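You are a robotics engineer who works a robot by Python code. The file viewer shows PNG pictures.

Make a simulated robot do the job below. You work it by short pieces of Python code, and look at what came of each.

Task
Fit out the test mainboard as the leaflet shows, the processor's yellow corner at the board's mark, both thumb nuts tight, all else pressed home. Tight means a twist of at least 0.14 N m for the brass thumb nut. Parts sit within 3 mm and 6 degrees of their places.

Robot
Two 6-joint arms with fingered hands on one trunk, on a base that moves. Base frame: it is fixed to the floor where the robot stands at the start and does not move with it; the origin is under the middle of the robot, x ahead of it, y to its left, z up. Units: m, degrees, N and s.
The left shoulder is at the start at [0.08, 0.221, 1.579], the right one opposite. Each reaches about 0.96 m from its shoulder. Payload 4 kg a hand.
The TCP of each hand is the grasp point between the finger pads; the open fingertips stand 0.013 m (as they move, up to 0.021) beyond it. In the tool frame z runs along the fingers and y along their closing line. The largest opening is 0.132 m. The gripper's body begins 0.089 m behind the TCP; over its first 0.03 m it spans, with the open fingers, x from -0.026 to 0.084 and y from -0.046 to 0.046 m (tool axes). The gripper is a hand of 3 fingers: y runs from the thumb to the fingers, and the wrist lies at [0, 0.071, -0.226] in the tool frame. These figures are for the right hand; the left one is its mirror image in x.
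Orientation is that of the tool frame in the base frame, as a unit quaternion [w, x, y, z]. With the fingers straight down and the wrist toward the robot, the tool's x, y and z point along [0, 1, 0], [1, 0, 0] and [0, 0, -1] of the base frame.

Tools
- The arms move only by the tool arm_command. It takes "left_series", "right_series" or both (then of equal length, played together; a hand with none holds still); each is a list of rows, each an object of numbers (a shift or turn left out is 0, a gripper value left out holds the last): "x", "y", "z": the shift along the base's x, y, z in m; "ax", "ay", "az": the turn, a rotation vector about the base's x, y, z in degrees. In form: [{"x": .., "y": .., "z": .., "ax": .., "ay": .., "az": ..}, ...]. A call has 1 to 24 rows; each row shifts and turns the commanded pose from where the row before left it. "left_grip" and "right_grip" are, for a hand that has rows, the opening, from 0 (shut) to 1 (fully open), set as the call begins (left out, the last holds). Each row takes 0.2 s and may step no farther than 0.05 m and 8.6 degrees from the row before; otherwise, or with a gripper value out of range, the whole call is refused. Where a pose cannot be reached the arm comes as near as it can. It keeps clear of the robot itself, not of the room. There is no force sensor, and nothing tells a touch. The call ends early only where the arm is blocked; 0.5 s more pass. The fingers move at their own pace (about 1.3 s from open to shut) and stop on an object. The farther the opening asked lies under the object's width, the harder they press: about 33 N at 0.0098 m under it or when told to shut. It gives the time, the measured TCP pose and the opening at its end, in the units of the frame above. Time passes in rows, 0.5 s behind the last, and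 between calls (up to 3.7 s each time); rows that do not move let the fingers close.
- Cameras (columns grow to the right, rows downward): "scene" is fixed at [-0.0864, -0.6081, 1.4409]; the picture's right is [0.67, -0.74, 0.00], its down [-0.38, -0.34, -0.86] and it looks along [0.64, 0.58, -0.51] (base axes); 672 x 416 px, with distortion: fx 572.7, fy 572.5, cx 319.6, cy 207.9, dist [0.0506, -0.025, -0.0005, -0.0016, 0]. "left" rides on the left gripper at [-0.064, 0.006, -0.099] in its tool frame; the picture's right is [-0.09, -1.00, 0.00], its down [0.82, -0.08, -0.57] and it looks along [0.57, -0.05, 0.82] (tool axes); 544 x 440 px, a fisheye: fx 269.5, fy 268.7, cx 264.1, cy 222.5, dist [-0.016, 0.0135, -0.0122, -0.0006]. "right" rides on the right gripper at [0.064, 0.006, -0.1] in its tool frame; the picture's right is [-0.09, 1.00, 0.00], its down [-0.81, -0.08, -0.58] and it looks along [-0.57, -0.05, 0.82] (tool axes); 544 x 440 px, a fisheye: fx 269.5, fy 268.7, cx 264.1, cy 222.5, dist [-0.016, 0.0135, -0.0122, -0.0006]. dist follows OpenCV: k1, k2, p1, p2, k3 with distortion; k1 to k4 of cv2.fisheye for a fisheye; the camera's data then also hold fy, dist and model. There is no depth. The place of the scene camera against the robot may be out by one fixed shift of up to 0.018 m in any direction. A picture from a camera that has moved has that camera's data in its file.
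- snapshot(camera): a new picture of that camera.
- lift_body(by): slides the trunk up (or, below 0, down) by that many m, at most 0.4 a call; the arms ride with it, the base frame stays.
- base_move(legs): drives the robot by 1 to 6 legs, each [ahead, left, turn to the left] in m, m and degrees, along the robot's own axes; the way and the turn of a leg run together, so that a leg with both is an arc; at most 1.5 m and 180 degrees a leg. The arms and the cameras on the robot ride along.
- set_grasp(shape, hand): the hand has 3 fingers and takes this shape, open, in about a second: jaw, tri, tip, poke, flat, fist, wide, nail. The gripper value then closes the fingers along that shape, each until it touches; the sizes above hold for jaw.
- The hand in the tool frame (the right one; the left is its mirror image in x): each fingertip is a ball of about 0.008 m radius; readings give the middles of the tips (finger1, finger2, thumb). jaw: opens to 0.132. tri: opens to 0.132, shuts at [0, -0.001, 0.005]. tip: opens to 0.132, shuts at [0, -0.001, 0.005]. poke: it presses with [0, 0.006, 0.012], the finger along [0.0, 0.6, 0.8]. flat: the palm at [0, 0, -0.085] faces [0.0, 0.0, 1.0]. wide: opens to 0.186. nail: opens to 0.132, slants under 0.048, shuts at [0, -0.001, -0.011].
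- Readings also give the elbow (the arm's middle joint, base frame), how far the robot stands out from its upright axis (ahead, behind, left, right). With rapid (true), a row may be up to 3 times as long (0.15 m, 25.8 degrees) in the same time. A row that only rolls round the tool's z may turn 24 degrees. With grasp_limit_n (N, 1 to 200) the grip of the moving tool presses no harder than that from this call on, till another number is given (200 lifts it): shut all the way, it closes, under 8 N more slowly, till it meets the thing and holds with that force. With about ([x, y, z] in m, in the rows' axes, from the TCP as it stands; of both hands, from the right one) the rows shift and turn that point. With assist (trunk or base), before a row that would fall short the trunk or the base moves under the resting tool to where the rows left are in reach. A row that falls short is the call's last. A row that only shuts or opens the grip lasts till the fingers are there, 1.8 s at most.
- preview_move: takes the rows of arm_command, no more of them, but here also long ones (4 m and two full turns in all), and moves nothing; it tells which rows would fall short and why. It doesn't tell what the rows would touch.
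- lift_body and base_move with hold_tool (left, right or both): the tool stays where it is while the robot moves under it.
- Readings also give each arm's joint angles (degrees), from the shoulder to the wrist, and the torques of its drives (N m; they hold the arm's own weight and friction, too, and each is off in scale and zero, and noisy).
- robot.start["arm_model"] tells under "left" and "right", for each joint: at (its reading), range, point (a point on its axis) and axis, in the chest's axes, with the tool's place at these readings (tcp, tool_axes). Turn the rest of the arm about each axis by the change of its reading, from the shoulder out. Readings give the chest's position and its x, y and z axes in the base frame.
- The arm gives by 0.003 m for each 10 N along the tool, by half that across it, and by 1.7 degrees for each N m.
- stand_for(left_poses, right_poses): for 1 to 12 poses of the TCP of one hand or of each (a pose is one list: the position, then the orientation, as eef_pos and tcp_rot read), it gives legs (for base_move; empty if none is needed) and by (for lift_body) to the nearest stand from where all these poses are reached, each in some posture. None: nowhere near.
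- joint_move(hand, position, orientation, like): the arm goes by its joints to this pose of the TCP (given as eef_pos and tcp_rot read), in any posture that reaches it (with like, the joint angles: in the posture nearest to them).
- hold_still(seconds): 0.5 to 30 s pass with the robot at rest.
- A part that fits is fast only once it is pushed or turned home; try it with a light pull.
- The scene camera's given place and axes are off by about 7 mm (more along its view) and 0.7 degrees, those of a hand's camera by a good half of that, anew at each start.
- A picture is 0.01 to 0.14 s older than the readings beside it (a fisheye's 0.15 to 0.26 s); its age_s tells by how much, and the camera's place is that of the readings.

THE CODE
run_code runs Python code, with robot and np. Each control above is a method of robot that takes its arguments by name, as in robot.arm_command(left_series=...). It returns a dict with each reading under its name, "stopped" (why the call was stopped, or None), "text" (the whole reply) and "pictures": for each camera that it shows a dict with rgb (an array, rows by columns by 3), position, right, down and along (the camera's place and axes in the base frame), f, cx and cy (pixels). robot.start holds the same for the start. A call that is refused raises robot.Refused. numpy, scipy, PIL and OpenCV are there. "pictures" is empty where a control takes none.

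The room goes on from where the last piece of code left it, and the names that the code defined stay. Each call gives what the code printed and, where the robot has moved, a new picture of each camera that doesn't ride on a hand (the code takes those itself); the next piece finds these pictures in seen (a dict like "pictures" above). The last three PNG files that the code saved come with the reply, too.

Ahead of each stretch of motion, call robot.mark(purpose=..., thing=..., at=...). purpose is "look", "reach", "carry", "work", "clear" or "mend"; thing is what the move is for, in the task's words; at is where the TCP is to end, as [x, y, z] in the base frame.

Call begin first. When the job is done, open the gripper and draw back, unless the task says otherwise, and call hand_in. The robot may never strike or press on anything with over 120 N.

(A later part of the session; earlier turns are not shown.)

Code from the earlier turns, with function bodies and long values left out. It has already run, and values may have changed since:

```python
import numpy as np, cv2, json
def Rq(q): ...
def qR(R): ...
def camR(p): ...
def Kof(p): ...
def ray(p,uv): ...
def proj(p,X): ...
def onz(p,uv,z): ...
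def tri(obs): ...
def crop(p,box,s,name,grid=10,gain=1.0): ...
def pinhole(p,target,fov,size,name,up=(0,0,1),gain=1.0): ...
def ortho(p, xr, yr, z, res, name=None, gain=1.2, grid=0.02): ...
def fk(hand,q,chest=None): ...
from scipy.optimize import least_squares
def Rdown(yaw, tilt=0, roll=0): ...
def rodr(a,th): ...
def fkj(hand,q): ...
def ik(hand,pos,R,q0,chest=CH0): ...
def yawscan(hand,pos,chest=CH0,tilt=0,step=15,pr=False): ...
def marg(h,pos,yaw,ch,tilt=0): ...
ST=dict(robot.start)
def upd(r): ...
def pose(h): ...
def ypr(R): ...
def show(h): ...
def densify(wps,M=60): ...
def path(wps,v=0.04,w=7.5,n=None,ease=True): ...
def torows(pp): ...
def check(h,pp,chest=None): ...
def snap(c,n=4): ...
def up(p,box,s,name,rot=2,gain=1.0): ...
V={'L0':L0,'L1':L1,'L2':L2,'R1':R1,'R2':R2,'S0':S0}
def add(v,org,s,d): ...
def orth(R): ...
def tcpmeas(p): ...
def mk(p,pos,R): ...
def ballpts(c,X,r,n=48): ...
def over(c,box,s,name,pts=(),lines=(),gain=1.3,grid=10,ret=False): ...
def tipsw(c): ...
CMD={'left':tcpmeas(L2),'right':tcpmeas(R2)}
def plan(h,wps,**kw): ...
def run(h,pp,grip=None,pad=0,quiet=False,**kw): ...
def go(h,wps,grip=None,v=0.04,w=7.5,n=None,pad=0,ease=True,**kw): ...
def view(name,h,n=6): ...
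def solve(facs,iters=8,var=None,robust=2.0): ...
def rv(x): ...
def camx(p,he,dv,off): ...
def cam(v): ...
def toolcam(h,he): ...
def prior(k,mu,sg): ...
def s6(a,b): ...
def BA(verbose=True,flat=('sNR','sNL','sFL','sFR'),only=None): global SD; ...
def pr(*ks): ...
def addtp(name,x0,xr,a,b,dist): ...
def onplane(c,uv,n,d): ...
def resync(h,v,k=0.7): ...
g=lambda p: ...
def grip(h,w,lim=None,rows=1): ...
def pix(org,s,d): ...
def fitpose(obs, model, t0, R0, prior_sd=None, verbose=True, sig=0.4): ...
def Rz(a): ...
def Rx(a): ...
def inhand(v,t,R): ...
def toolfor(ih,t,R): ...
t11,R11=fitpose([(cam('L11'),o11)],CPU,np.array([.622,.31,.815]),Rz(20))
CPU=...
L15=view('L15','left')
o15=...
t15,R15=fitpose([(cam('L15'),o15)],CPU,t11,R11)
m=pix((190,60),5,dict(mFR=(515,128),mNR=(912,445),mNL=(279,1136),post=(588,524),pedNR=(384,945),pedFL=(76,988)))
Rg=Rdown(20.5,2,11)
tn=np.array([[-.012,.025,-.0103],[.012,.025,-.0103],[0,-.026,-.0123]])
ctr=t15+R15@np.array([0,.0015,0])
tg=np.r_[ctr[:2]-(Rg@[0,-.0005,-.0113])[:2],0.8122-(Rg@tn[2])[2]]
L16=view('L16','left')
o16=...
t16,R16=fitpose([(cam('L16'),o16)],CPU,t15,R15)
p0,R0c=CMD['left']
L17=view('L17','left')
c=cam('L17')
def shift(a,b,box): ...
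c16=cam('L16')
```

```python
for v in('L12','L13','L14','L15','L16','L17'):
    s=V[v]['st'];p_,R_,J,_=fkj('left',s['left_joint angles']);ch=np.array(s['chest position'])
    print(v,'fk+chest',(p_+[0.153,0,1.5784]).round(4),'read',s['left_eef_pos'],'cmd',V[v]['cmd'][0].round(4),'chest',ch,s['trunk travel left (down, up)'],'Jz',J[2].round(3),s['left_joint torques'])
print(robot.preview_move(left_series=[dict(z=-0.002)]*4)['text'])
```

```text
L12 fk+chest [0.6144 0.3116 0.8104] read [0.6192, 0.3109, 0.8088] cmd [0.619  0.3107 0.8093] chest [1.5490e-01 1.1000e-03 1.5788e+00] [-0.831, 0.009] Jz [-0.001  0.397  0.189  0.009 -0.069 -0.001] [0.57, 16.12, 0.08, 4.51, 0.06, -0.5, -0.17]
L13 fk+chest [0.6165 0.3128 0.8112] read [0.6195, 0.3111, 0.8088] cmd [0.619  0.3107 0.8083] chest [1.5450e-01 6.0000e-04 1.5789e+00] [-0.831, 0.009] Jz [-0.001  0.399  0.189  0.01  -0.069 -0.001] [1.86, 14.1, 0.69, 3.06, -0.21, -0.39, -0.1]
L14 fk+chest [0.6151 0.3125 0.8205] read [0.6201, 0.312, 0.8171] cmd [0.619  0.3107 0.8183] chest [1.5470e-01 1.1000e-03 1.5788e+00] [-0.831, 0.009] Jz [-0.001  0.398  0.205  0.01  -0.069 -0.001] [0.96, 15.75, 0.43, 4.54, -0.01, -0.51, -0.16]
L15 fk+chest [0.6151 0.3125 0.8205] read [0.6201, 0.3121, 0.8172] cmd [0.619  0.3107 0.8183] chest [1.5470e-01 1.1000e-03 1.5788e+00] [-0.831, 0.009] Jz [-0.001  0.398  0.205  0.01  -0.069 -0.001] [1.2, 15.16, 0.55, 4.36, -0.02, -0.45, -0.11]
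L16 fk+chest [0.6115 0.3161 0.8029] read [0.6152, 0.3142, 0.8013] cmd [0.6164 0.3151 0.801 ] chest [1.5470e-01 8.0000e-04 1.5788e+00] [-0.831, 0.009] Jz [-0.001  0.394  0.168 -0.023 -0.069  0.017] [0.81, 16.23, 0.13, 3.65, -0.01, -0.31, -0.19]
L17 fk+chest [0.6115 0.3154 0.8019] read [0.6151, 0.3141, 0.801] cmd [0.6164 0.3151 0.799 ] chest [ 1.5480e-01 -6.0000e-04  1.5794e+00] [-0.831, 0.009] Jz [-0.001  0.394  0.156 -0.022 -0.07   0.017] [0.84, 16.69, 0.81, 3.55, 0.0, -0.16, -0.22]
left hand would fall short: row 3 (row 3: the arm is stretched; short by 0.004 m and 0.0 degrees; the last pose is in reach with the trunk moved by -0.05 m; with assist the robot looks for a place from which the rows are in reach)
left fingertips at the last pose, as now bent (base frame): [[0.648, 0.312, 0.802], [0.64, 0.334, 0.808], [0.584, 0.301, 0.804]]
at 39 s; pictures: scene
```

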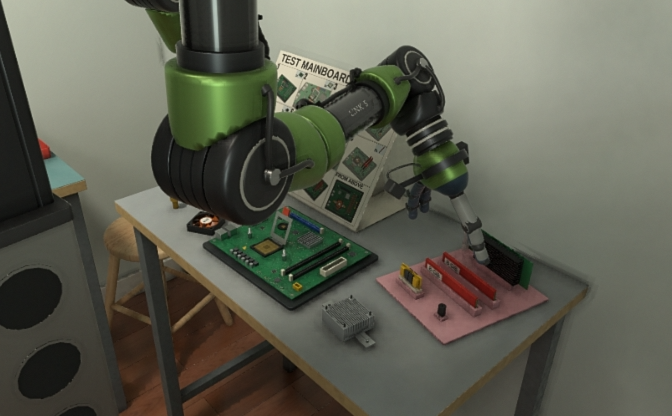

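```python
r=upd(robot.lift_body(by=-0.025,hold_tool='left'));show('left');show('right');print(r['text'][:200],ST['chest position'],ST['left_fingertips'])
CMD['right']=(CMD['right'][0]+[0,0,-0.025],CMD['right'][1])
L18=view('L18','left');c=cam('L18')
print('cpu',shift(L16,L18,(225,200,300,265)),'coin',shift(L16,L18,(265,138,295,168)),'f1',shift(L17,L18,(110,170,190,230)),'f2',shift(L17,L18,(120,235,195,275)),'thumb',shift(L17,L18,(340,225,400,290)))
over(c,(150,130,380,300),5,'a.png',pts=[ballpts(c,X,.008) for X in tipsw(c)],gain=1.4);
```

```text
left t=40.3 [0.6148 0.3141 0.8016] (np.float64(20.51), array([-0.0333,  0.1899, -0.9812])) w 0.0474 q [9.5, 22.4, 0.0, 39.2, -1.5, -100.8, 15.4] tau [1.04, 14.91, -0.01, 4.81, -0.25, -0.48, -0.13] stopped None
right t=40.3 [ 0.5696 -0.2678  0.9476] (np.float64(69.8), array([ 0.2479, -0.0885, -0.9647])) w 0.132 q [-7.4, -11.4, 0.0, 105.5, -42.2, -99.7, -62.2] tau [-0.25, 3.89, -2.08, 9.41, -0.6, 0.16, 0.39] stopped None
time: 40.3
left_eef_pos: [0.6148, 0.3141, 0.8016]
left_tcp_rot: [-0.068, 0.566, 0.819, 0.069]
left_width: 0.0474
left_shape: nail
left_fingertips: [[-0.0125, 0.0312, -0.0098], [0.0119, 0.0326, -0.0111 [0.1564, -0.0005, 1.555] [[-0.0125, 0.0312, -0.0098], [0.0119, 0.0326, -0.0111], [0.0009, -0.0326, -0.0119]]
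cpu (array([-2.29,  1.04], dtype=float32), 0.986) coin (array([-2.78,  0.86], dtype=float32), 0.992) f1 (array([ 0.08, -0.03], dtype=float32), 0.997) f2 (array([-1.41, -0.01], dtype=float32), 0.997) thumb (array([ 0.87, -0.15], dtype=float32), 0.999)
at 40 s; pictures: scene, a.png
```

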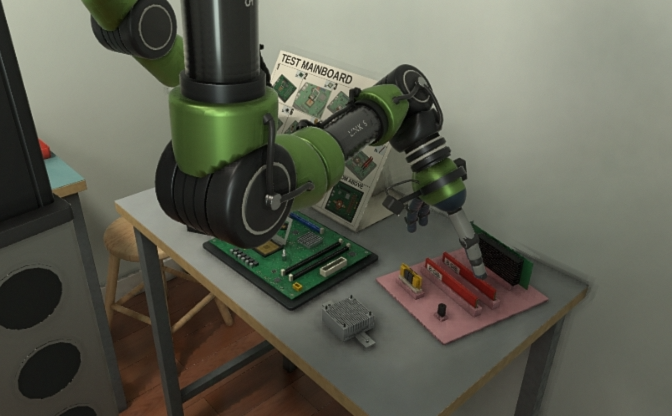

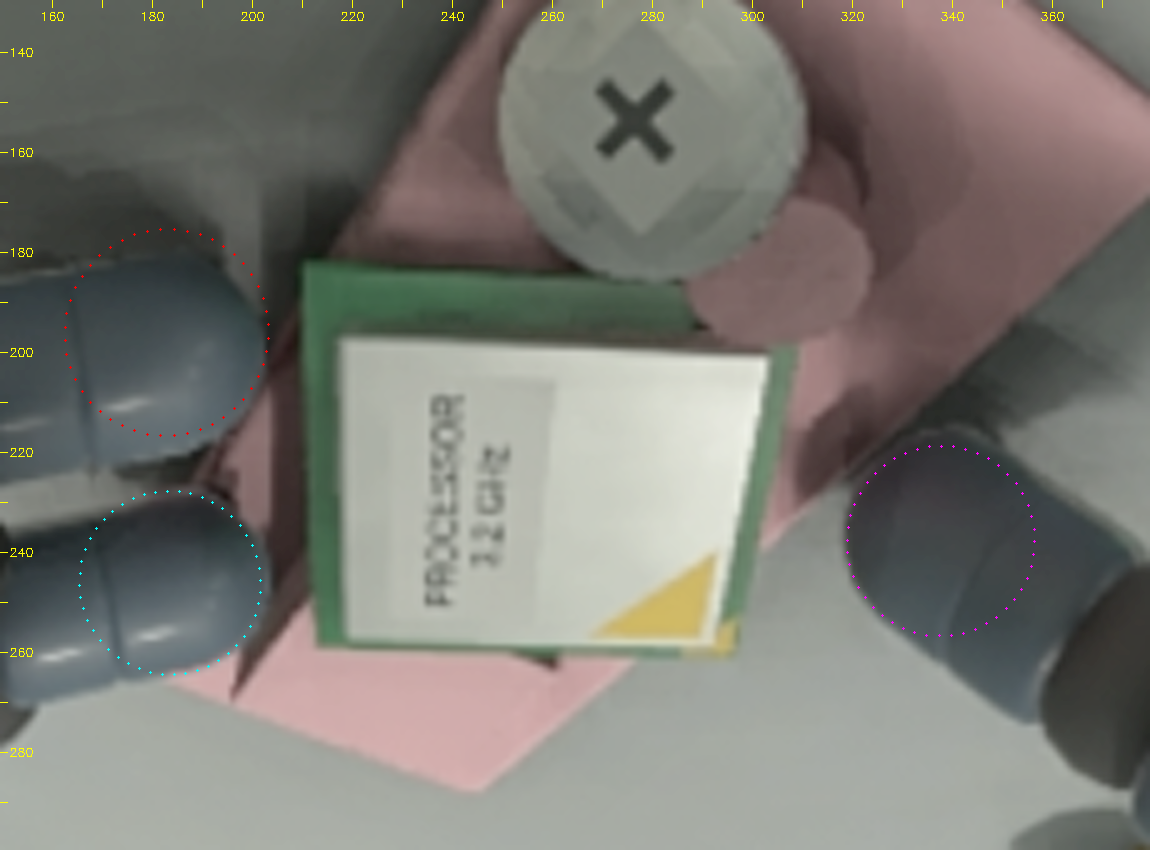

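```python
CMD['left']=cam('L18')['tcp'];p0,R0c=CMD['left']
go('left',[(p0+[0,0,-0.002],R0c)],n=1,pad=2)
L19=view('L19','left');c=cam('L19');print(ST['left_fingertips'])
print('cpu',shift(L18,L19,(225,200,300,265)),'coin',shift(L18,L19,(265,138,295,168)),'f1',shift(L18,L19,(110,170,190,230)),'f2',shift(L18,L19,(120,235,195,275)),'thumb',shift(L18,L19,(340,225,400,290)))
print('fk',fkj('left',L19['st']['left_joint angles'])[0]-fkj('left',L18['st']['left_joint angles'])[0])
over(c,(150,130,380,300),5,'a.png',pts=[ballpts(c,X,.008) for X in tipsw(c)],gain=1.4);
```

```text
left t41.2 at [0.6144 0.3141 0.7996] err mm [-0.5  0.4  0.2] deg [-0.03  0.25 -0.07] w 0.0475 q [9.4, 22.7, 0.0, 38.4, -1.5, -100.4, 15.4] tau [0.16, 14.52, 0.2, 4.85, 0.14, 0.02, -0.32] stopped None
[[-0.0125, 0.0312, -0.0098], [0.0119, 0.0326, -0.0111], [0.0009, -0.0326, -0.0119]]
cpu (array([-0.48,  0.81], dtype=float32), 0.988) coin (array([-0.66,  0.58], dtype=float32), 0.999) f1 (array([-0.42,  0.12], dtype=float32), 0.991) f2 (array([-0.56,  0.09], dtype=float32), 0.999) thumb (array([-0.24,  0.3 ], dtype=float32), 0.997)
fk [-0.00019672 -0.00073458 -0.00140381]
at 41 s; pictures: scene, a.png
```

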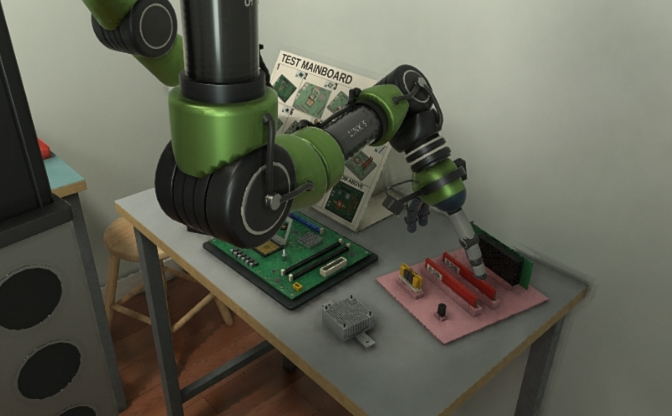

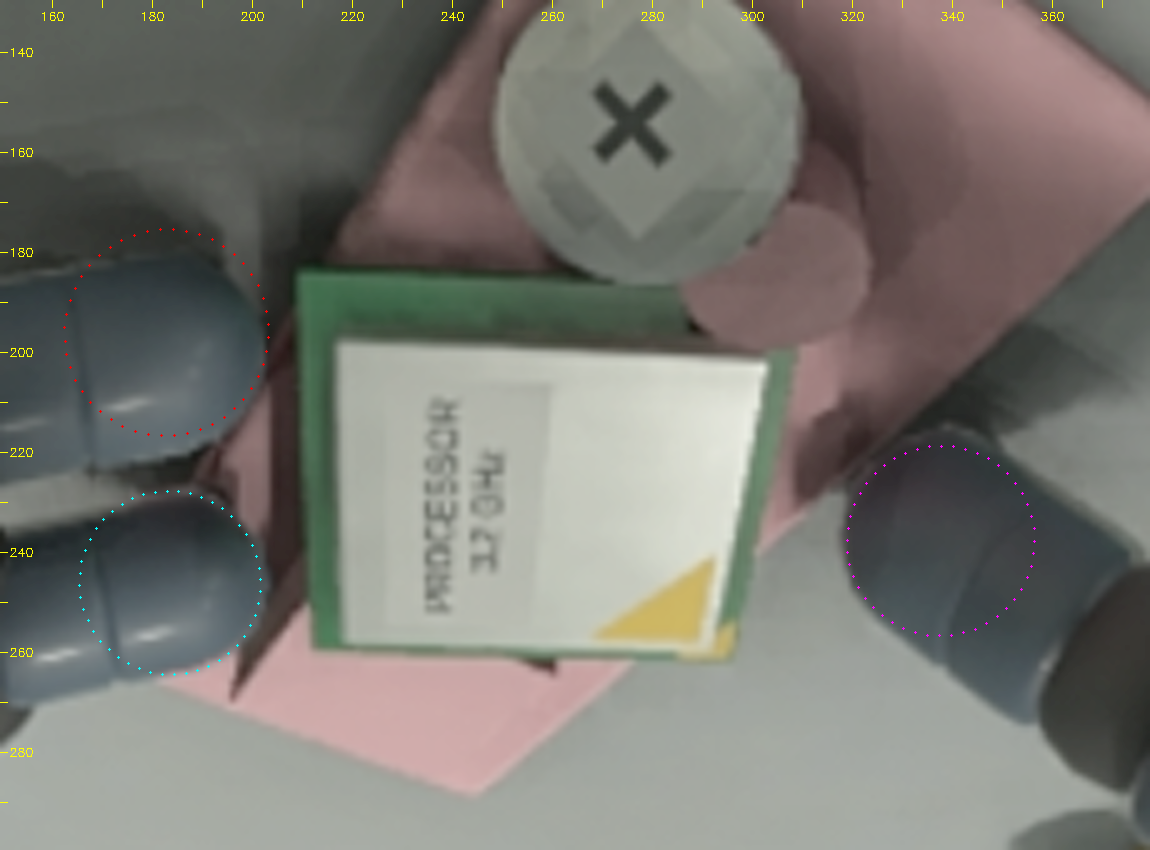

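```python
DEL=np.array([0,0,-0.002])
def Rtips(yaw,zF1,zF2,zT,tn):
    # tilt, roll and TCP height that put the three tip centres at the given heights
    f=lambda x:(np.array([(Rdown(yaw,x[0],x[1])@t)[2] for t in tn])+x[2]-[zF1,zF2,zT])*1e3
    x=least_squares(f,[0,0,.8]).x;return Rdown(yaw,x[0],x[1]),x
tn=np.array([[-.012,.024,-.0103],[.012,.024,-.0103],[0,-.027,-.0123]])+DEL
print(Rdown(-159.25)[:,0])
Rg,x=Rtips(-159.25,0.8182,0.8142,0.8143,tn);print(x)
ctr=t15+R15@np.array([0,.002,0]);tg=np.r_[ctr[:2]-(Rg@[0,-.0015,-.013])[:2],x[2]];print(tg,[(R15.T@(tg+Rg@t-t15)*1e3).round(1) for t in tn])
p0,R0c=CMD['left']
wps=[(p0+[0,0,0.02],R0c),(np.array([0.615,0.313,0.838]),Rdown(-65,0,0)),(tg+[0,0,0.028],Rg)]
pp=plan('left',wps,w=8.4,ease=False);print(len(pp),check('left',pp),check('left',pp+[(tg,Rg)]))
```

```text
[ 0.35429104 -0.93513521  0.        ]
[ 4.34762878 -9.62201806  0.80228855]
[0.61309174 0.3143433  0.80228855] [array([-24.8,  15. ,   5.6]), array([-25.4,  -9. ,   5.5]), array([25.6,  1.8, -0.1])]
24 ([14, 8, 7, 7, 7, 8, 9, 11, 13, 15, 18, 22, 25, 29, 33, 37, 42, 46, 51, 54, 45, 36, 25, 14], array([   6.,   -2.,    0.,   79.,  -23.,  -45., -158.])) ([14, 8, 7, 7, 7, 8, 9, 11, 13, 15, 18, 22, 25, 29, 33, 37, 42, 46, 51, 54, 45, 36, 25, 14, 17], array([   6.,   -1.,    0.,   72.,  -25.,  -40., -155.]))
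at 41 s; pictures: none, as the robot has not moved
```

```python
tn=np.array([[-.012,.024,-.0103],[.012,.024,-.0103],[0,-.027,-.0123]])
Rg,x=Rtips(-159.25,0.8140,0.8130,0.8112,tn);print(x)
ctr=t15+R15@np.array([0,.003,0]);tg=np.r_[ctr[:2]-(Rg@[0,-.0005,-.0113])[:2],x[2]];print(tg)
p0,R0c=CMD['left']
wps=[(p0+[0,0,0.022],R0c),(np.array([0.615,0.313,0.836]),Rdown(-65,0,0)),(tg+[0,0,0.026],Rg)]
pp=plan('left',wps,w=8.5,ease=False);print(len(pp),check('left',pp))
robot.mark(purpose='mend',thing='processor',at=list(tg))
if len(pp)<=25:
    print(robot.preview_move(left_series=torows(pp))['text'][:200])
    run('left',pp)
    upd(robot.hold_still(seconds=0.5))
    L20=view('L20','left');c=cam('L20')
    over(c,(150,70,380,300),5,'a.png',pts=[ballpts(c,X,.008) for X in tipsw(c)]+[[t15+R15@np.array(x) for x in CPU.values()]],gain=1.4);
```

```text
[ 4.82660125 -2.39651869  0.80122613]
[0.61428606 0.31403251 0.80122613]
23 ([14, 7, 7, 6, 7, 8, 9, 11, 14, 17, 20, 24, 28, 33, 38, 43, 48, 53, 54, 44, 32, 20, 6], array([  11.,   -3.,    0.,   79.,  -11.,  -43., -165.]))
every row is in reach
left fingertips at the last pose, as now bent (base frame): [[0.581, 0.315, 0.84], [0.589, 0.292, 0.84], [0.645, 0.326, 0.836]]
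left t46.3 at [0.6136 0.3149 0.8272] err mm [-0.7  0.9 -0. ] deg [0.04 0.1  0.06] w 0.0475 q [11.4, -2.8, 0.0, 78.7, -11.0, -41.8, -165.5] tau [0.36, 8.12, 0.86, 6.94, -0.15, 0.32, -0.16] stopped None
at 47 s; pictures: scene, a.png
```

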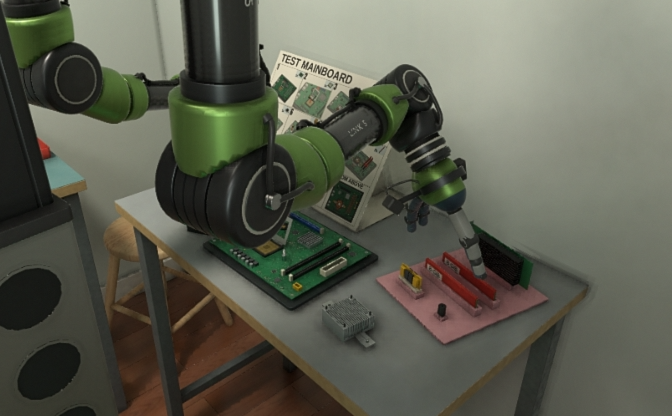

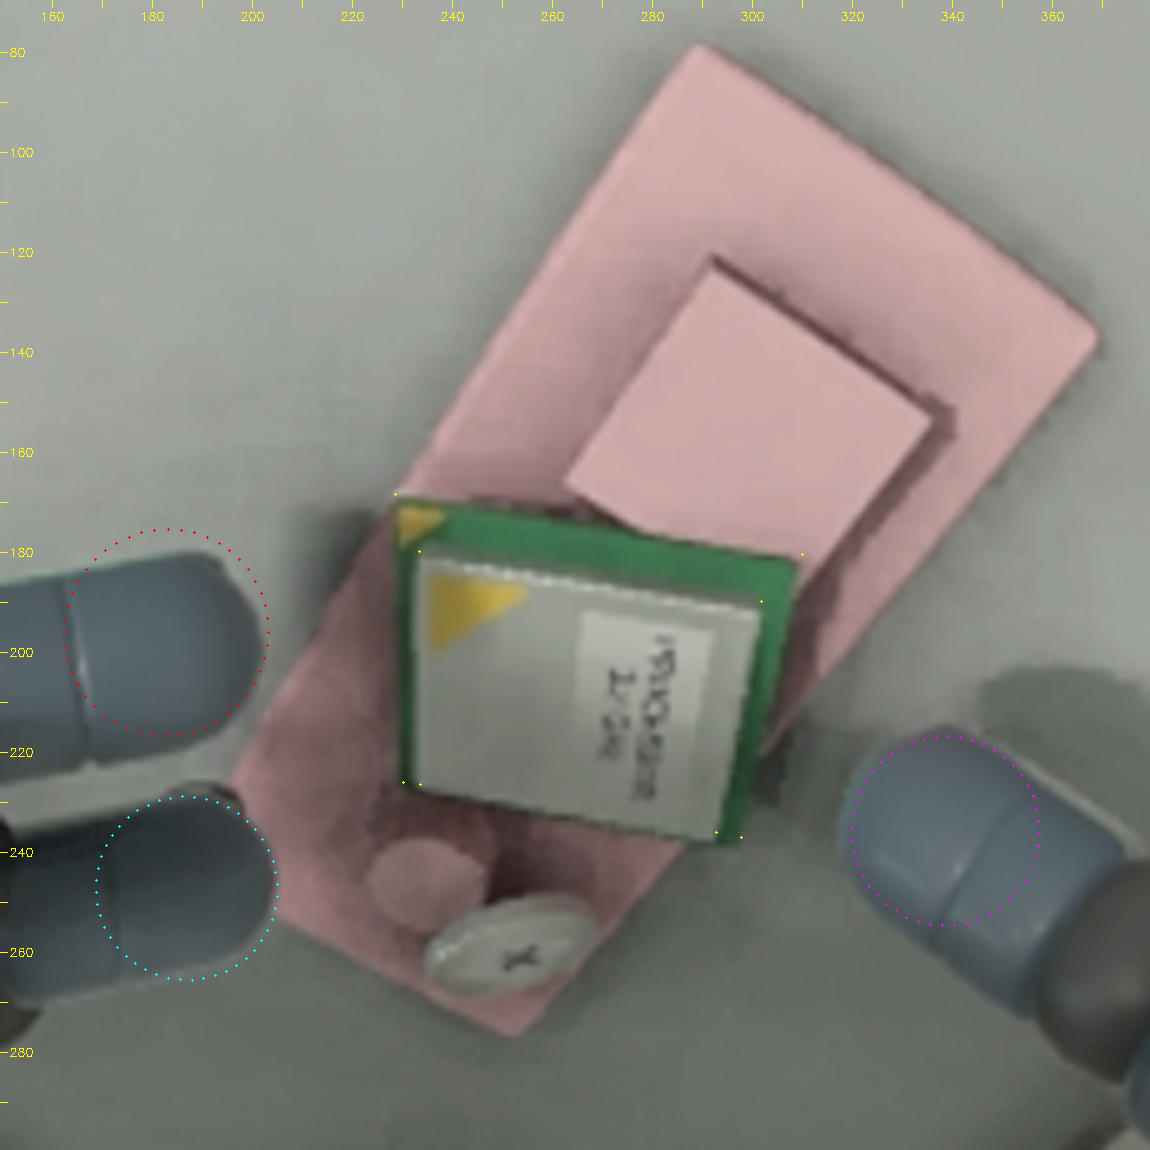

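```python
o20=pix((150,70),5,dict(lidNL=(420,557),lidFL=(761,608),lidFR=(718,838),lidNR=(416,789),NLb=(395,497),FLb=(800,561),FR=(739,846),NR=(399,787)))
CPU.update(NLb=(-.0187,.0187,-.0016),FLb=(.0187,.0187,-.0016),FR=(.0187,-.0187,0),NR=(-.0187,-.0187,0))
t20,R20=fitpose([(cam('L20'),o20)],CPU,t15,R15)
fitpose([(cam('L20'),o20),(cam('L15'),o15)],CPU,t15,R15)
m20=pix((150,70),5,dict(mNL=(697,40),mFL=(1103,337),mFR=(514,1038),post=(428,885),pedNR=(566,483),pedFL=(934,420),pedNL=(710,265),plus=(521,959)))
m15=pix((190,60),5,dict(mFR=(515,128),mNR=(912,445),mNL=(279,1136),post=(588,524),pedNR=(384,945),pedFL=(76,988),plus=(482,390),pedNL=(283,1083)))
for k in m20:
    if k in m15: print(k,*tri([(cam('L20'),m20[k]),(cam('L15'),m15[k])]))
for k in o20:
    if k in o15: print(k,*tri([(cam('L20'),o20[k]),(cam('L15'),o15[k])]))
crop(L20,(0,0,544,440),2,'a.png',grid=20)
```

```text
t [0.617  0.3109 0.8125] ypr [20.57 -3.89 11.4 ] sd [0.19 0.37 0.71] [1.15 0.76 0.32] rms px 0.65
t [0.617  0.3111 0.8126] ypr [20.69 -4.35 10.22] sd [0.07 0.09 0.14] [0.54 0.49 0.19] rms px 0.62
mNL [0.59863735 0.37068646 0.80580757] [0.3, 0.3]
mFR [0.63341144 0.25822318 0.80542339] [0.1, 0.1]
post [0.61296612 0.28301966 0.81493694] [0.1, 0.1]
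pedNR [0.60619745 0.33051252 0.81480208] [0.1, 0.1]
pedFL [0.6316883  0.35133683 0.81457234] [0.2, 0.2]
pedNL [0.60722501 0.35364176 0.81481934] [0.9, 0.9]
plus [0.62628426 0.27761202 0.81383448] [0.0, 0.0]
lidNL [0.59724506 0.31851728 0.81658574] [0.0, 0.0]
lidFL [0.62625966 0.32950572 0.81896538] [0.1, 0.1]
lidFR [0.63702125 0.30272625 0.81397378] [0.1, 0.1]
lidNR [0.60750255 0.29163053 0.81164829] [0.2, 0.2]
at 47 s; pictures: a.png
```

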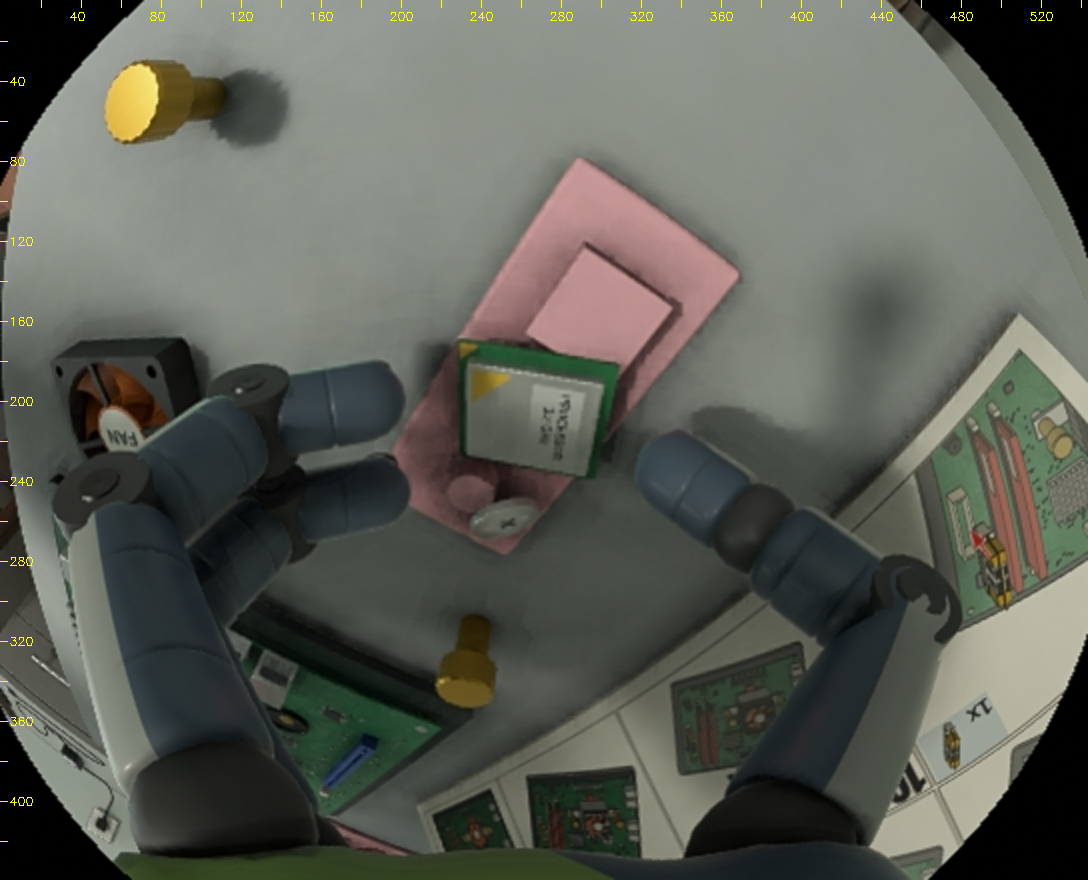

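```python
resync('left','L20',1.0)
t20,R20=fitpose([(cam('L20'),o20),(cam('L15'),o15)],CPU,t15,R15,verbose=False)
Rg,x=Rtips(-159.3,0.8140,0.8130,0.8114,tn)
ctr=t20+R20@np.array([0.001,.003,0]);tg=np.r_[ctr[:2]-(Rg@[0,-.0005,-.0113])[:2],x[2]];print(tg,[(R20.T@(tg+Rg@t-t20)*1e3).round(1) for t in tn])
go('left',[(tg+[0,0,0.006],Rg),(tg,Rg)],v=0.007,pad=2)
L21=view('L21','left');c=cam('L21');print(ST['left_fingertips'])
over(c,(150,130,380,300),5,'a.png',pts=[ballpts(c,X,.008) for X in tipsw(c)]+[[t20+R20@np.array(x) for x in CPU.values()]],gain=1.4);
```

```text
resync [-0.34  0.36 -0.1 ] [0.04 0.1  0.09]
[0.61537754 0.31410616 0.80131662] [array([-23.3,  15.3,   0.4]), array([-23.5,  -8.5,   3.7]), array([27.3,  2.3, -3.8])]
left t48.4 at [0.6162 0.3137 0.8014] err mm [ 0.8 -0.4  0.1] deg [-0.09 -0.36  0.02] w 0.0471 q [11.3, -1.2, 0.0, 72.2, -12.2, -36.5, -163.7] tau [0.88, 8.47, 0.59, 5.39, -0.07, 0.19, -0.17] stopped None
[[-0.0125, 0.0312, -0.0098], [0.0123, 0.0311, -0.0112], [0.0002, -0.0329, -0.0122]]
at 48 s; pictures: scene, a.png
```

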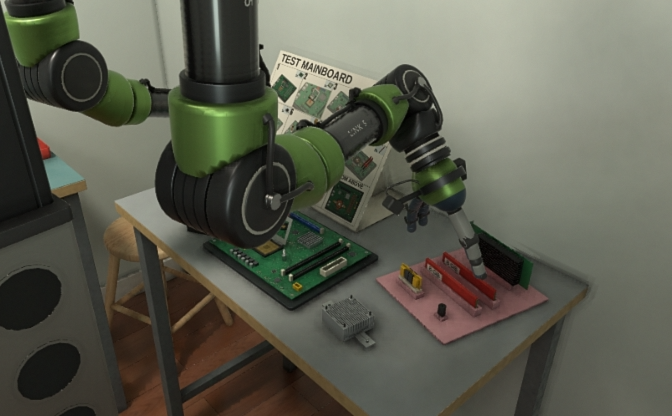

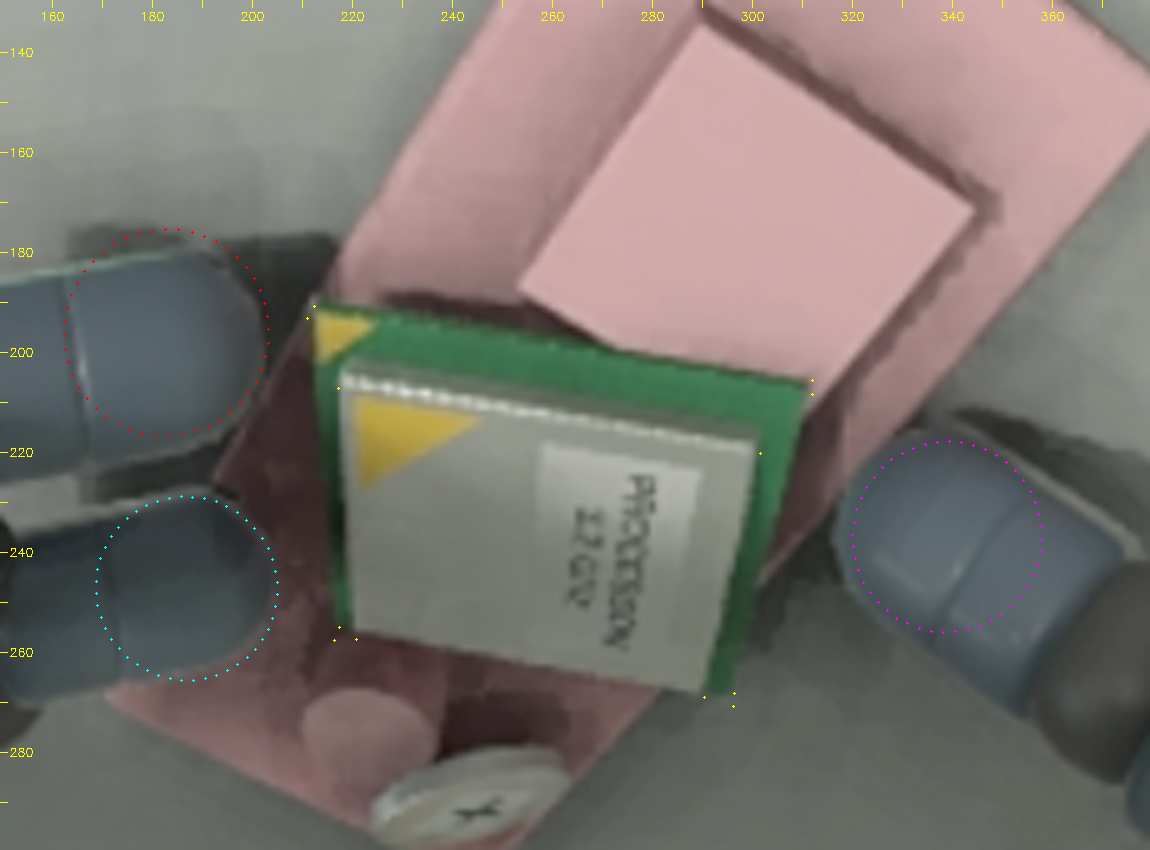

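```python
o21=pix((150,130),5,dict(lidNL=(340,378),lidFL=(757,443),lidFR=(708,692),lidNR=(352,626),NLb=(313,297),FLb=(806,381),FR=(731,695),NR=(333,625)))
t21,R21=fitpose([(cam('L21'),o21)],CPU,t20,R20);print([(R21.T@(X-t21)*1e3).round(1) for X in tipsw(cam('L21'))])
grip('left',0,lim=3);show('left')
L22=view('L22','left');c=cam('L22')
over(c,(150,130,380,300),5,'a.png',pts=[ballpts(c,X,.008) for X in tipsw(c)]+[[t21+R21@np.array(x) for x in CPU.values()]],gain=1.4);
```

```text
t [0.6166 0.3113 0.8117] ypr [20.39 -4.95 11.12] sd [0.11 0.27 0.44] [0.55 0.53 0.27] rms px 0.65
[array([-30. ,  15.7,   1.5]), array([-29.7,  -8.6,   6.8]), array([33.7,  1.9, -4.4])]
left t49.2 w 0.0378 tips [[-0.0115, 0.0219, -0.011], [0.0116, 0.0223, -0.0109], [0.0002, -0.0329, -0.0122]] at [0.6162, 0.3134, 0.8014] stopped None
left t=49.2 [0.6162 0.3134 0.8014] (np.float64(-159.2), array([-0.0863,  0.0086, -0.9962])) w 0.0378 q [11.3, -1.2, 0.0, 72.2, -12.1, -36.6, -163.8] tau [1.36, 8.64, 1.13, 6.29, -0.28, 0.39, -0.17] stopped None
at 49 s; pictures: scene, a.png
```

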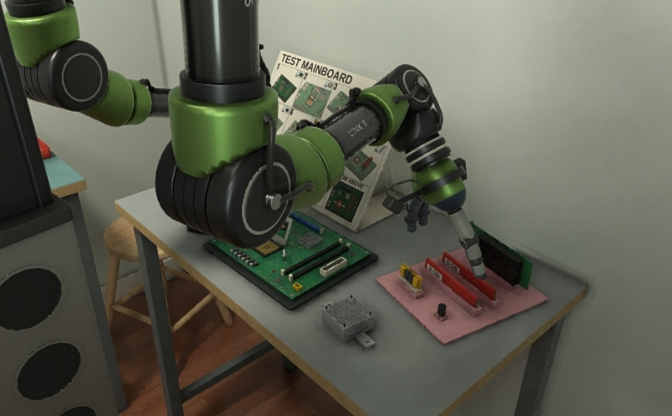

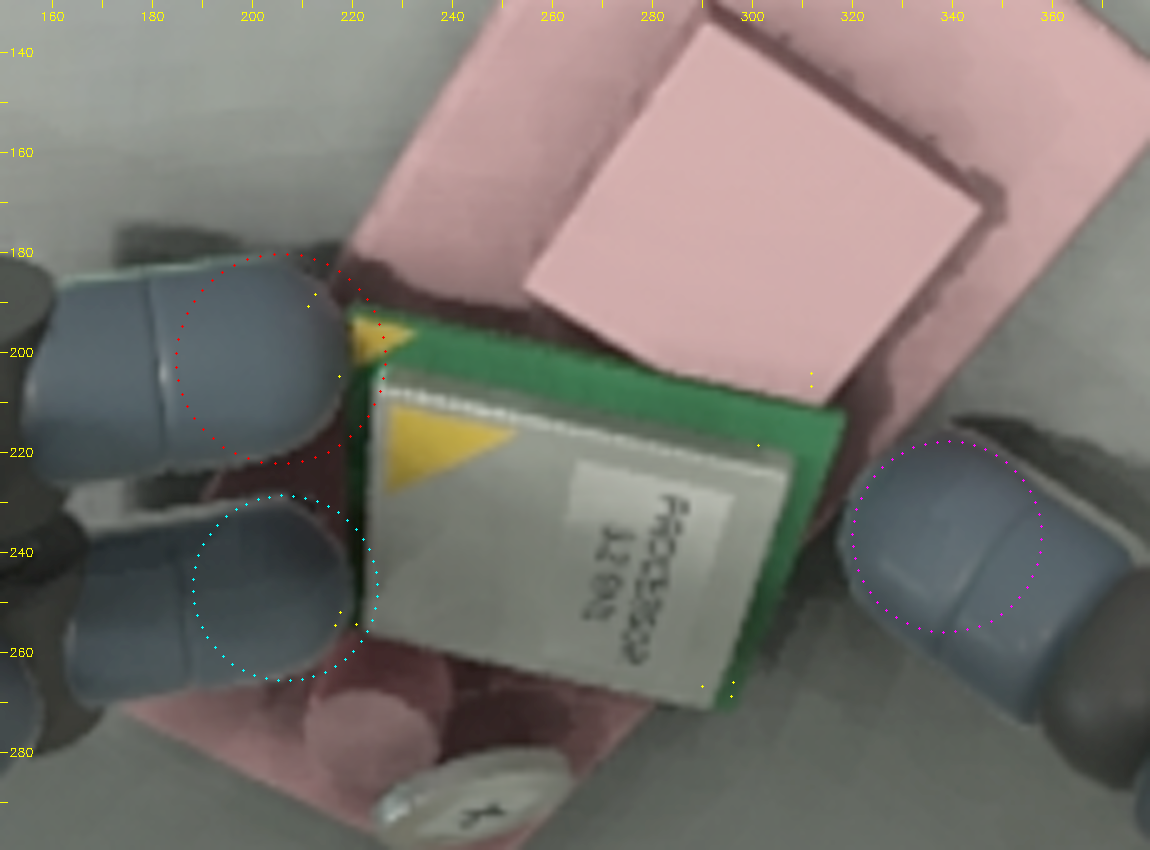

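```python
upd(robot.hold_still(seconds=0.6));show('left');print(ST['left_fingertips'])
L23=view('L23','left');c=cam('L23')
over(c,(150,130,380,300),5,'a.png',pts=[ballpts(c,X,.008) for X in tipsw(c)]+[[t21+R21@np.array(x) for x in CPU.values()]],gain=1.4);
```

```text
left t=49.8 [0.6163 0.3135 0.8013] (np.float64(-159.2), array([-0.0863,  0.0086, -0.9962])) w 0.0329 q [11.3, -1.2, 0.0, 72.2, -12.1, -36.5, -163.8] tau [1.48, 8.24, -0.15, 6.03, -0.31, 0.32, -0.16] stopped None
[[-0.0118, 0.0146, -0.0111], [0.0117, 0.0194, -0.0107], [0.0002, -0.0329, -0.0122]]
at 50 s; pictures: scene, a.png
```

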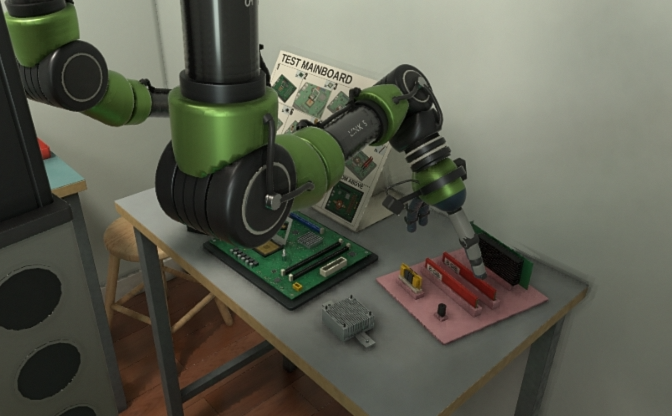

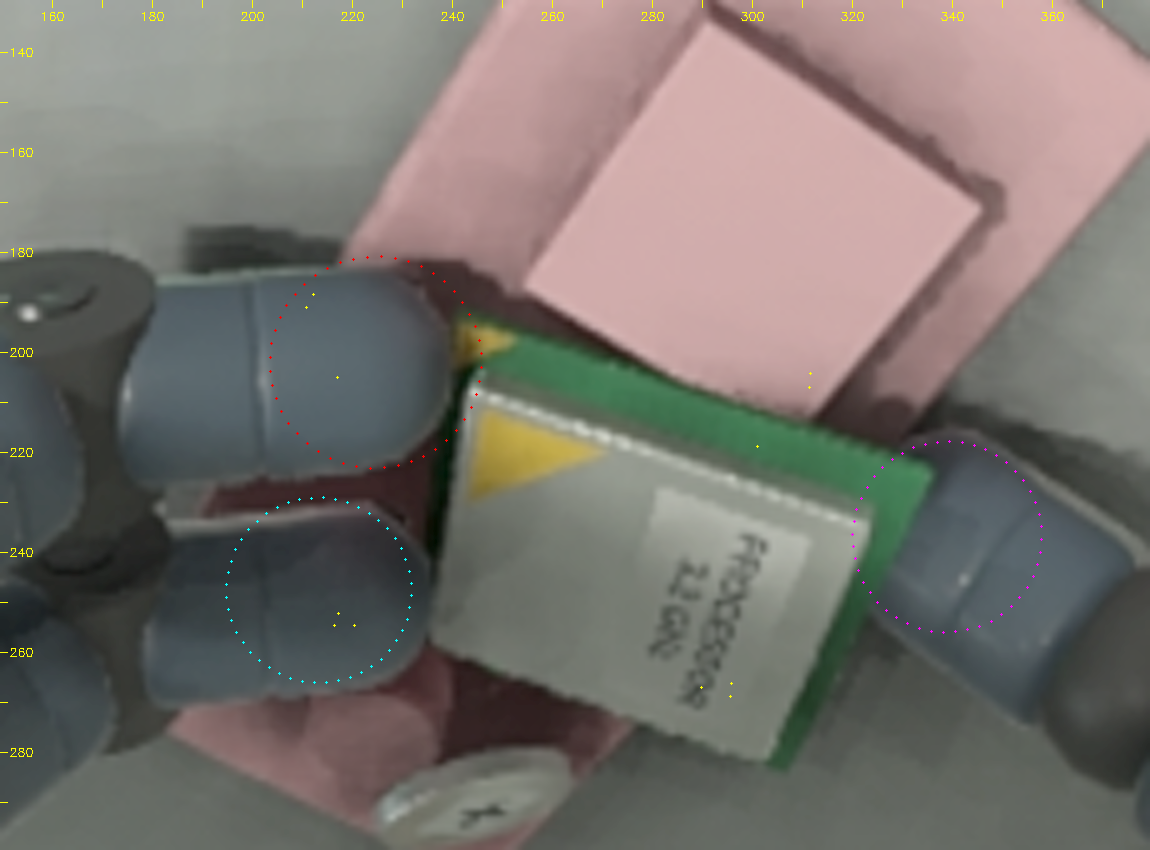

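```python
o23=pix((150,130),5,dict(lidNL=(470,389),lidFL=(873,521),lidFR=(767,761),lidNR=(430,637),NLb=(458,312),FLb=(935,468),FR=(785,770)))
t23,R23=fitpose([(cam('L23'),o23)],CPU,t21,R21);print([(R23.T@(X-t23)*1e3).round(1) for X in tipsw(cam('L23'))],np.round(tipsw(cam('L23')),4))
for k in CPU: print(k,(t23+R23@np.array(CPU[k])).round(4))
o22=pix((150,130),5,dict(lidNL=(378,384),lidFL=(795,469),lidFR=(714,709),lidNR=(364,634),NLb=(353,303),FLb=(846,412),FR=(734,710)))
t22,R22=fitpose([(cam('L22'),o22)],CPU,t21,R21)
crop(L23,(210,170,360,300),8,'a.png',gain=1.8)
```

```text
t [0.6253 0.3121 0.8134] ypr [ 13.43 -11.76   9.51] sd [0.14 0.25 0.35] [0.63 0.56 0.28] rms px 0.66
[array([-23.3,  14.4,   2.7]), array([-25.3,  -9.3,   6.2]), array([23.6,  6.5, -9. ])] [[0.5989 0.3199 0.8136]
 [0.6027 0.2962 0.8127]
 [0.6475 0.3255 0.8106]]
lidFR [0.6437 0.3012 0.8168]
lidNR [0.6138 0.2941 0.8104]
lidNL [0.6062 0.3219 0.8151]
lidFL [0.6361 0.329  0.8215]
FRb [0.6483 0.2989 0.8127]
NRb [0.6127 0.2904 0.805 ]
NL [0.6026 0.3256 0.8126]
FL [0.6383 0.3341 0.8203]
NLb [0.6029 0.326  0.8111]
FLb [0.6385 0.3345 0.8187]
FR [0.648  0.2986 0.8142]
NR [0.6124 0.29   0.8066]
t [0.6189 0.311  0.8122] ypr [16.81 -2.94 10.42] sd [0.13 0.26 0.4 ] [0.55 0.75 0.25] rms px 0.72
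at 50 s; pictures: a.png
```

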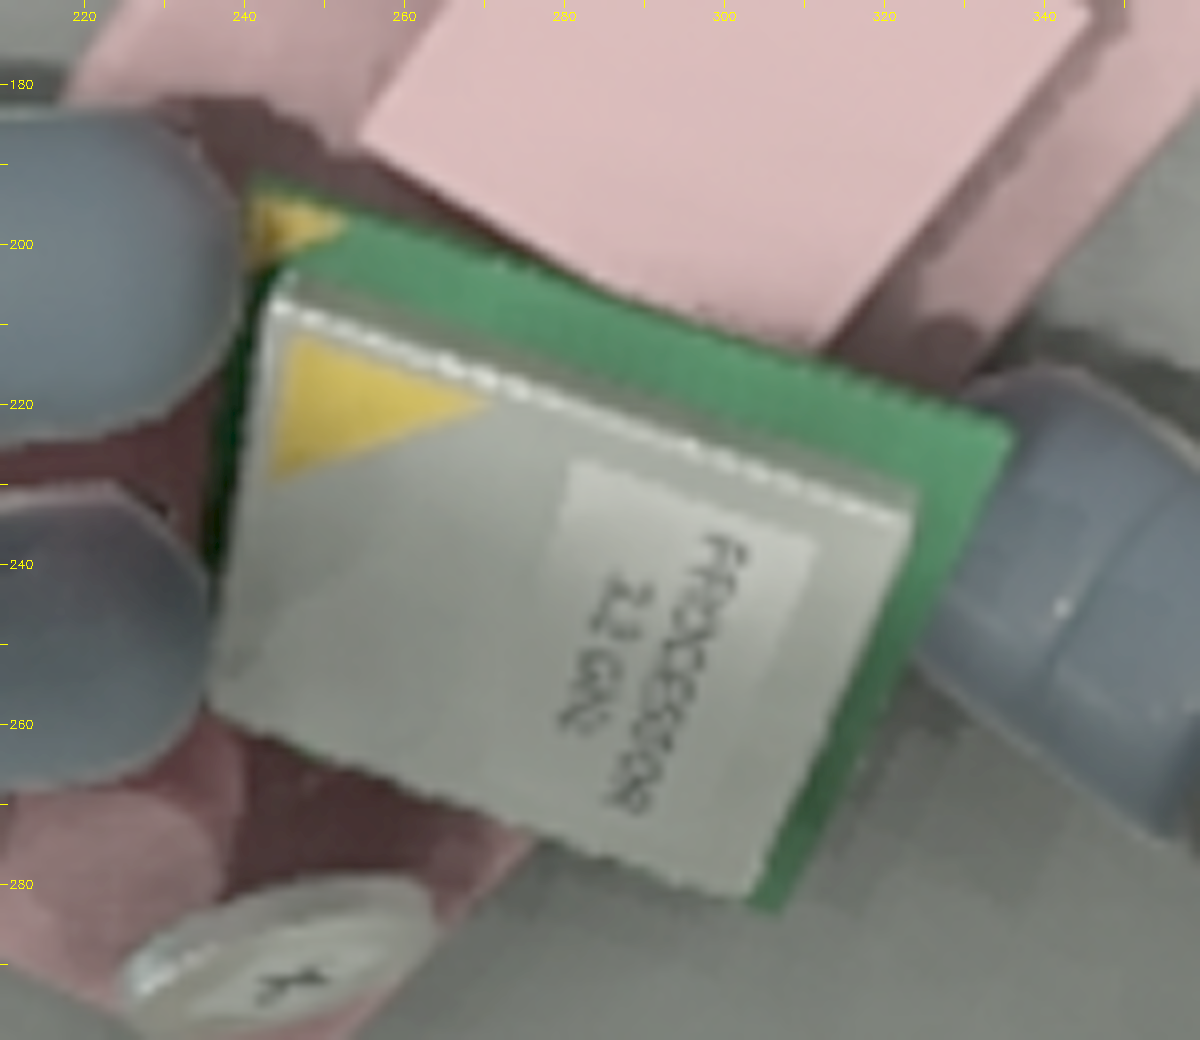

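```python
upd(robot.hold_still(seconds=0.5));show('left');print(ST['left_fingertips'])
L24=view('L24','left');c=cam('L24')
over(c,(150,130,380,300),5,'a.png',pts=[ballpts(c,X,.008) for X in tipsw(c)]+[[t23+R23@np.array(x) for x in CPU.values()]],gain=1.4);
```

```text
left t=50.3 [0.6162 0.3135 0.8014] (np.float64(-159.2), array([-0.0863,  0.0086, -0.9962])) w 0.0295 q [11.3, -1.2, 0.0, 72.2, -12.1, -36.6, -163.8] tau [1.39, 8.79, 0.33, 6.13, -0.34, 0.36, -0.15] stopped None
[[-0.0121, 0.007, -0.0107], [0.0115, 0.0202, -0.0112], [0.0002, -0.0329, -0.0122]]
at 50 s; pictures: scene, a.png
```

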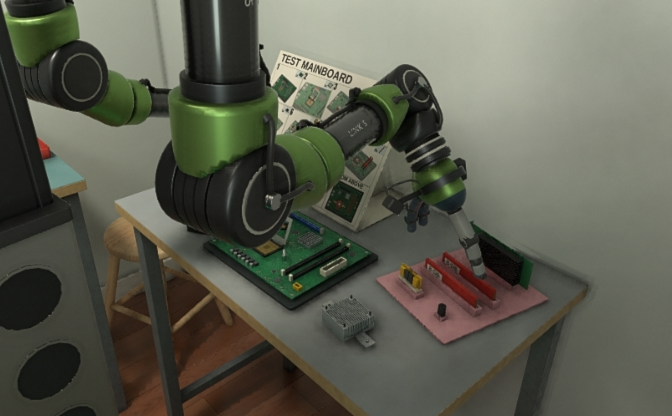

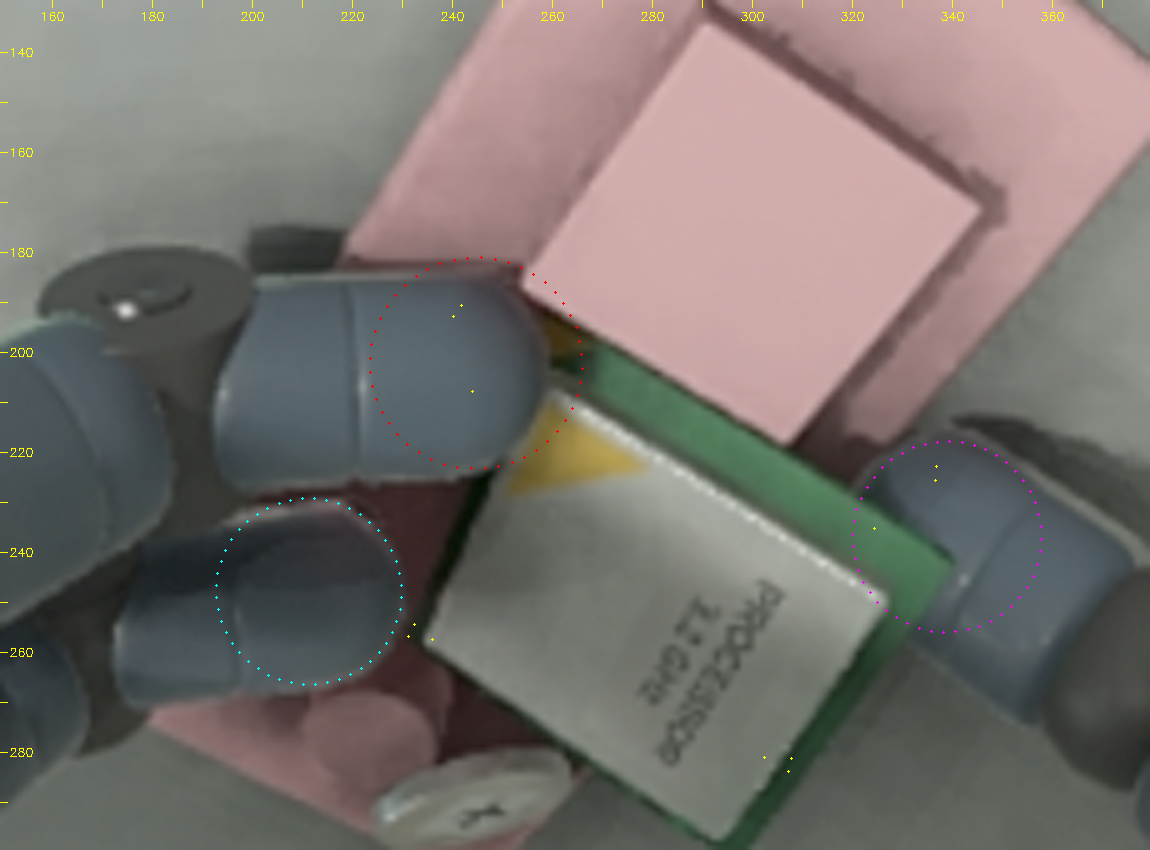

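```python
crop(L24,(210,170,360,320),7,'a.png',gain=1.8)
o24=pix((150,130),5,dict(lidNL=(548,394),lidFL=(889,600),lidFR=(716,843),lidNR=(428,642),FLb=(955,560)))
t24,R24=fitpose([(cam('L24'),o24)],CPU,t23,R23);print([(R24.T@(X-t24)*1e3).round(1) for X in tipsw(cam('L24'))],np.round(tipsw(cam('L24')),4))
for k in CPU: print(k,(t24+R24@np.array(CPU[k])).round(4))
```

```text
t [0.6286 0.3078 0.8128] ypr [  4.31 -23.2   -2.11] sd [0.33 0.57 0.57] [1.04 1.44 0.4 ] rms px 0.59
[array([-19.9,  16.5,   9.1]), array([-25.1, -10. ,  11.1]), array([17.6, 16.7, -9.2])] [[0.6057 0.3229 0.8127]
 [0.6018 0.2961 0.8134]
 [0.6474 0.3255 0.8107]]
lidFR [0.6428 0.2943 0.8218]
lidNR [0.614  0.2921 0.8095]
lidNL [0.6123 0.3213 0.8085]
lidFL [0.641  0.3234 0.8208]
FRb [0.6475 0.2904 0.8193]
NRb [0.6132 0.2878 0.8046]
NL [0.6103 0.3251 0.8048]
FL [0.6446 0.3277 0.8195]
NLb [0.6109 0.3251 0.8033]
FLb [0.6452 0.3277 0.818 ]
FR [0.6468 0.2904 0.8208]
NR [0.6126 0.2878 0.806 ]
at 50 s; pictures: a.png
```

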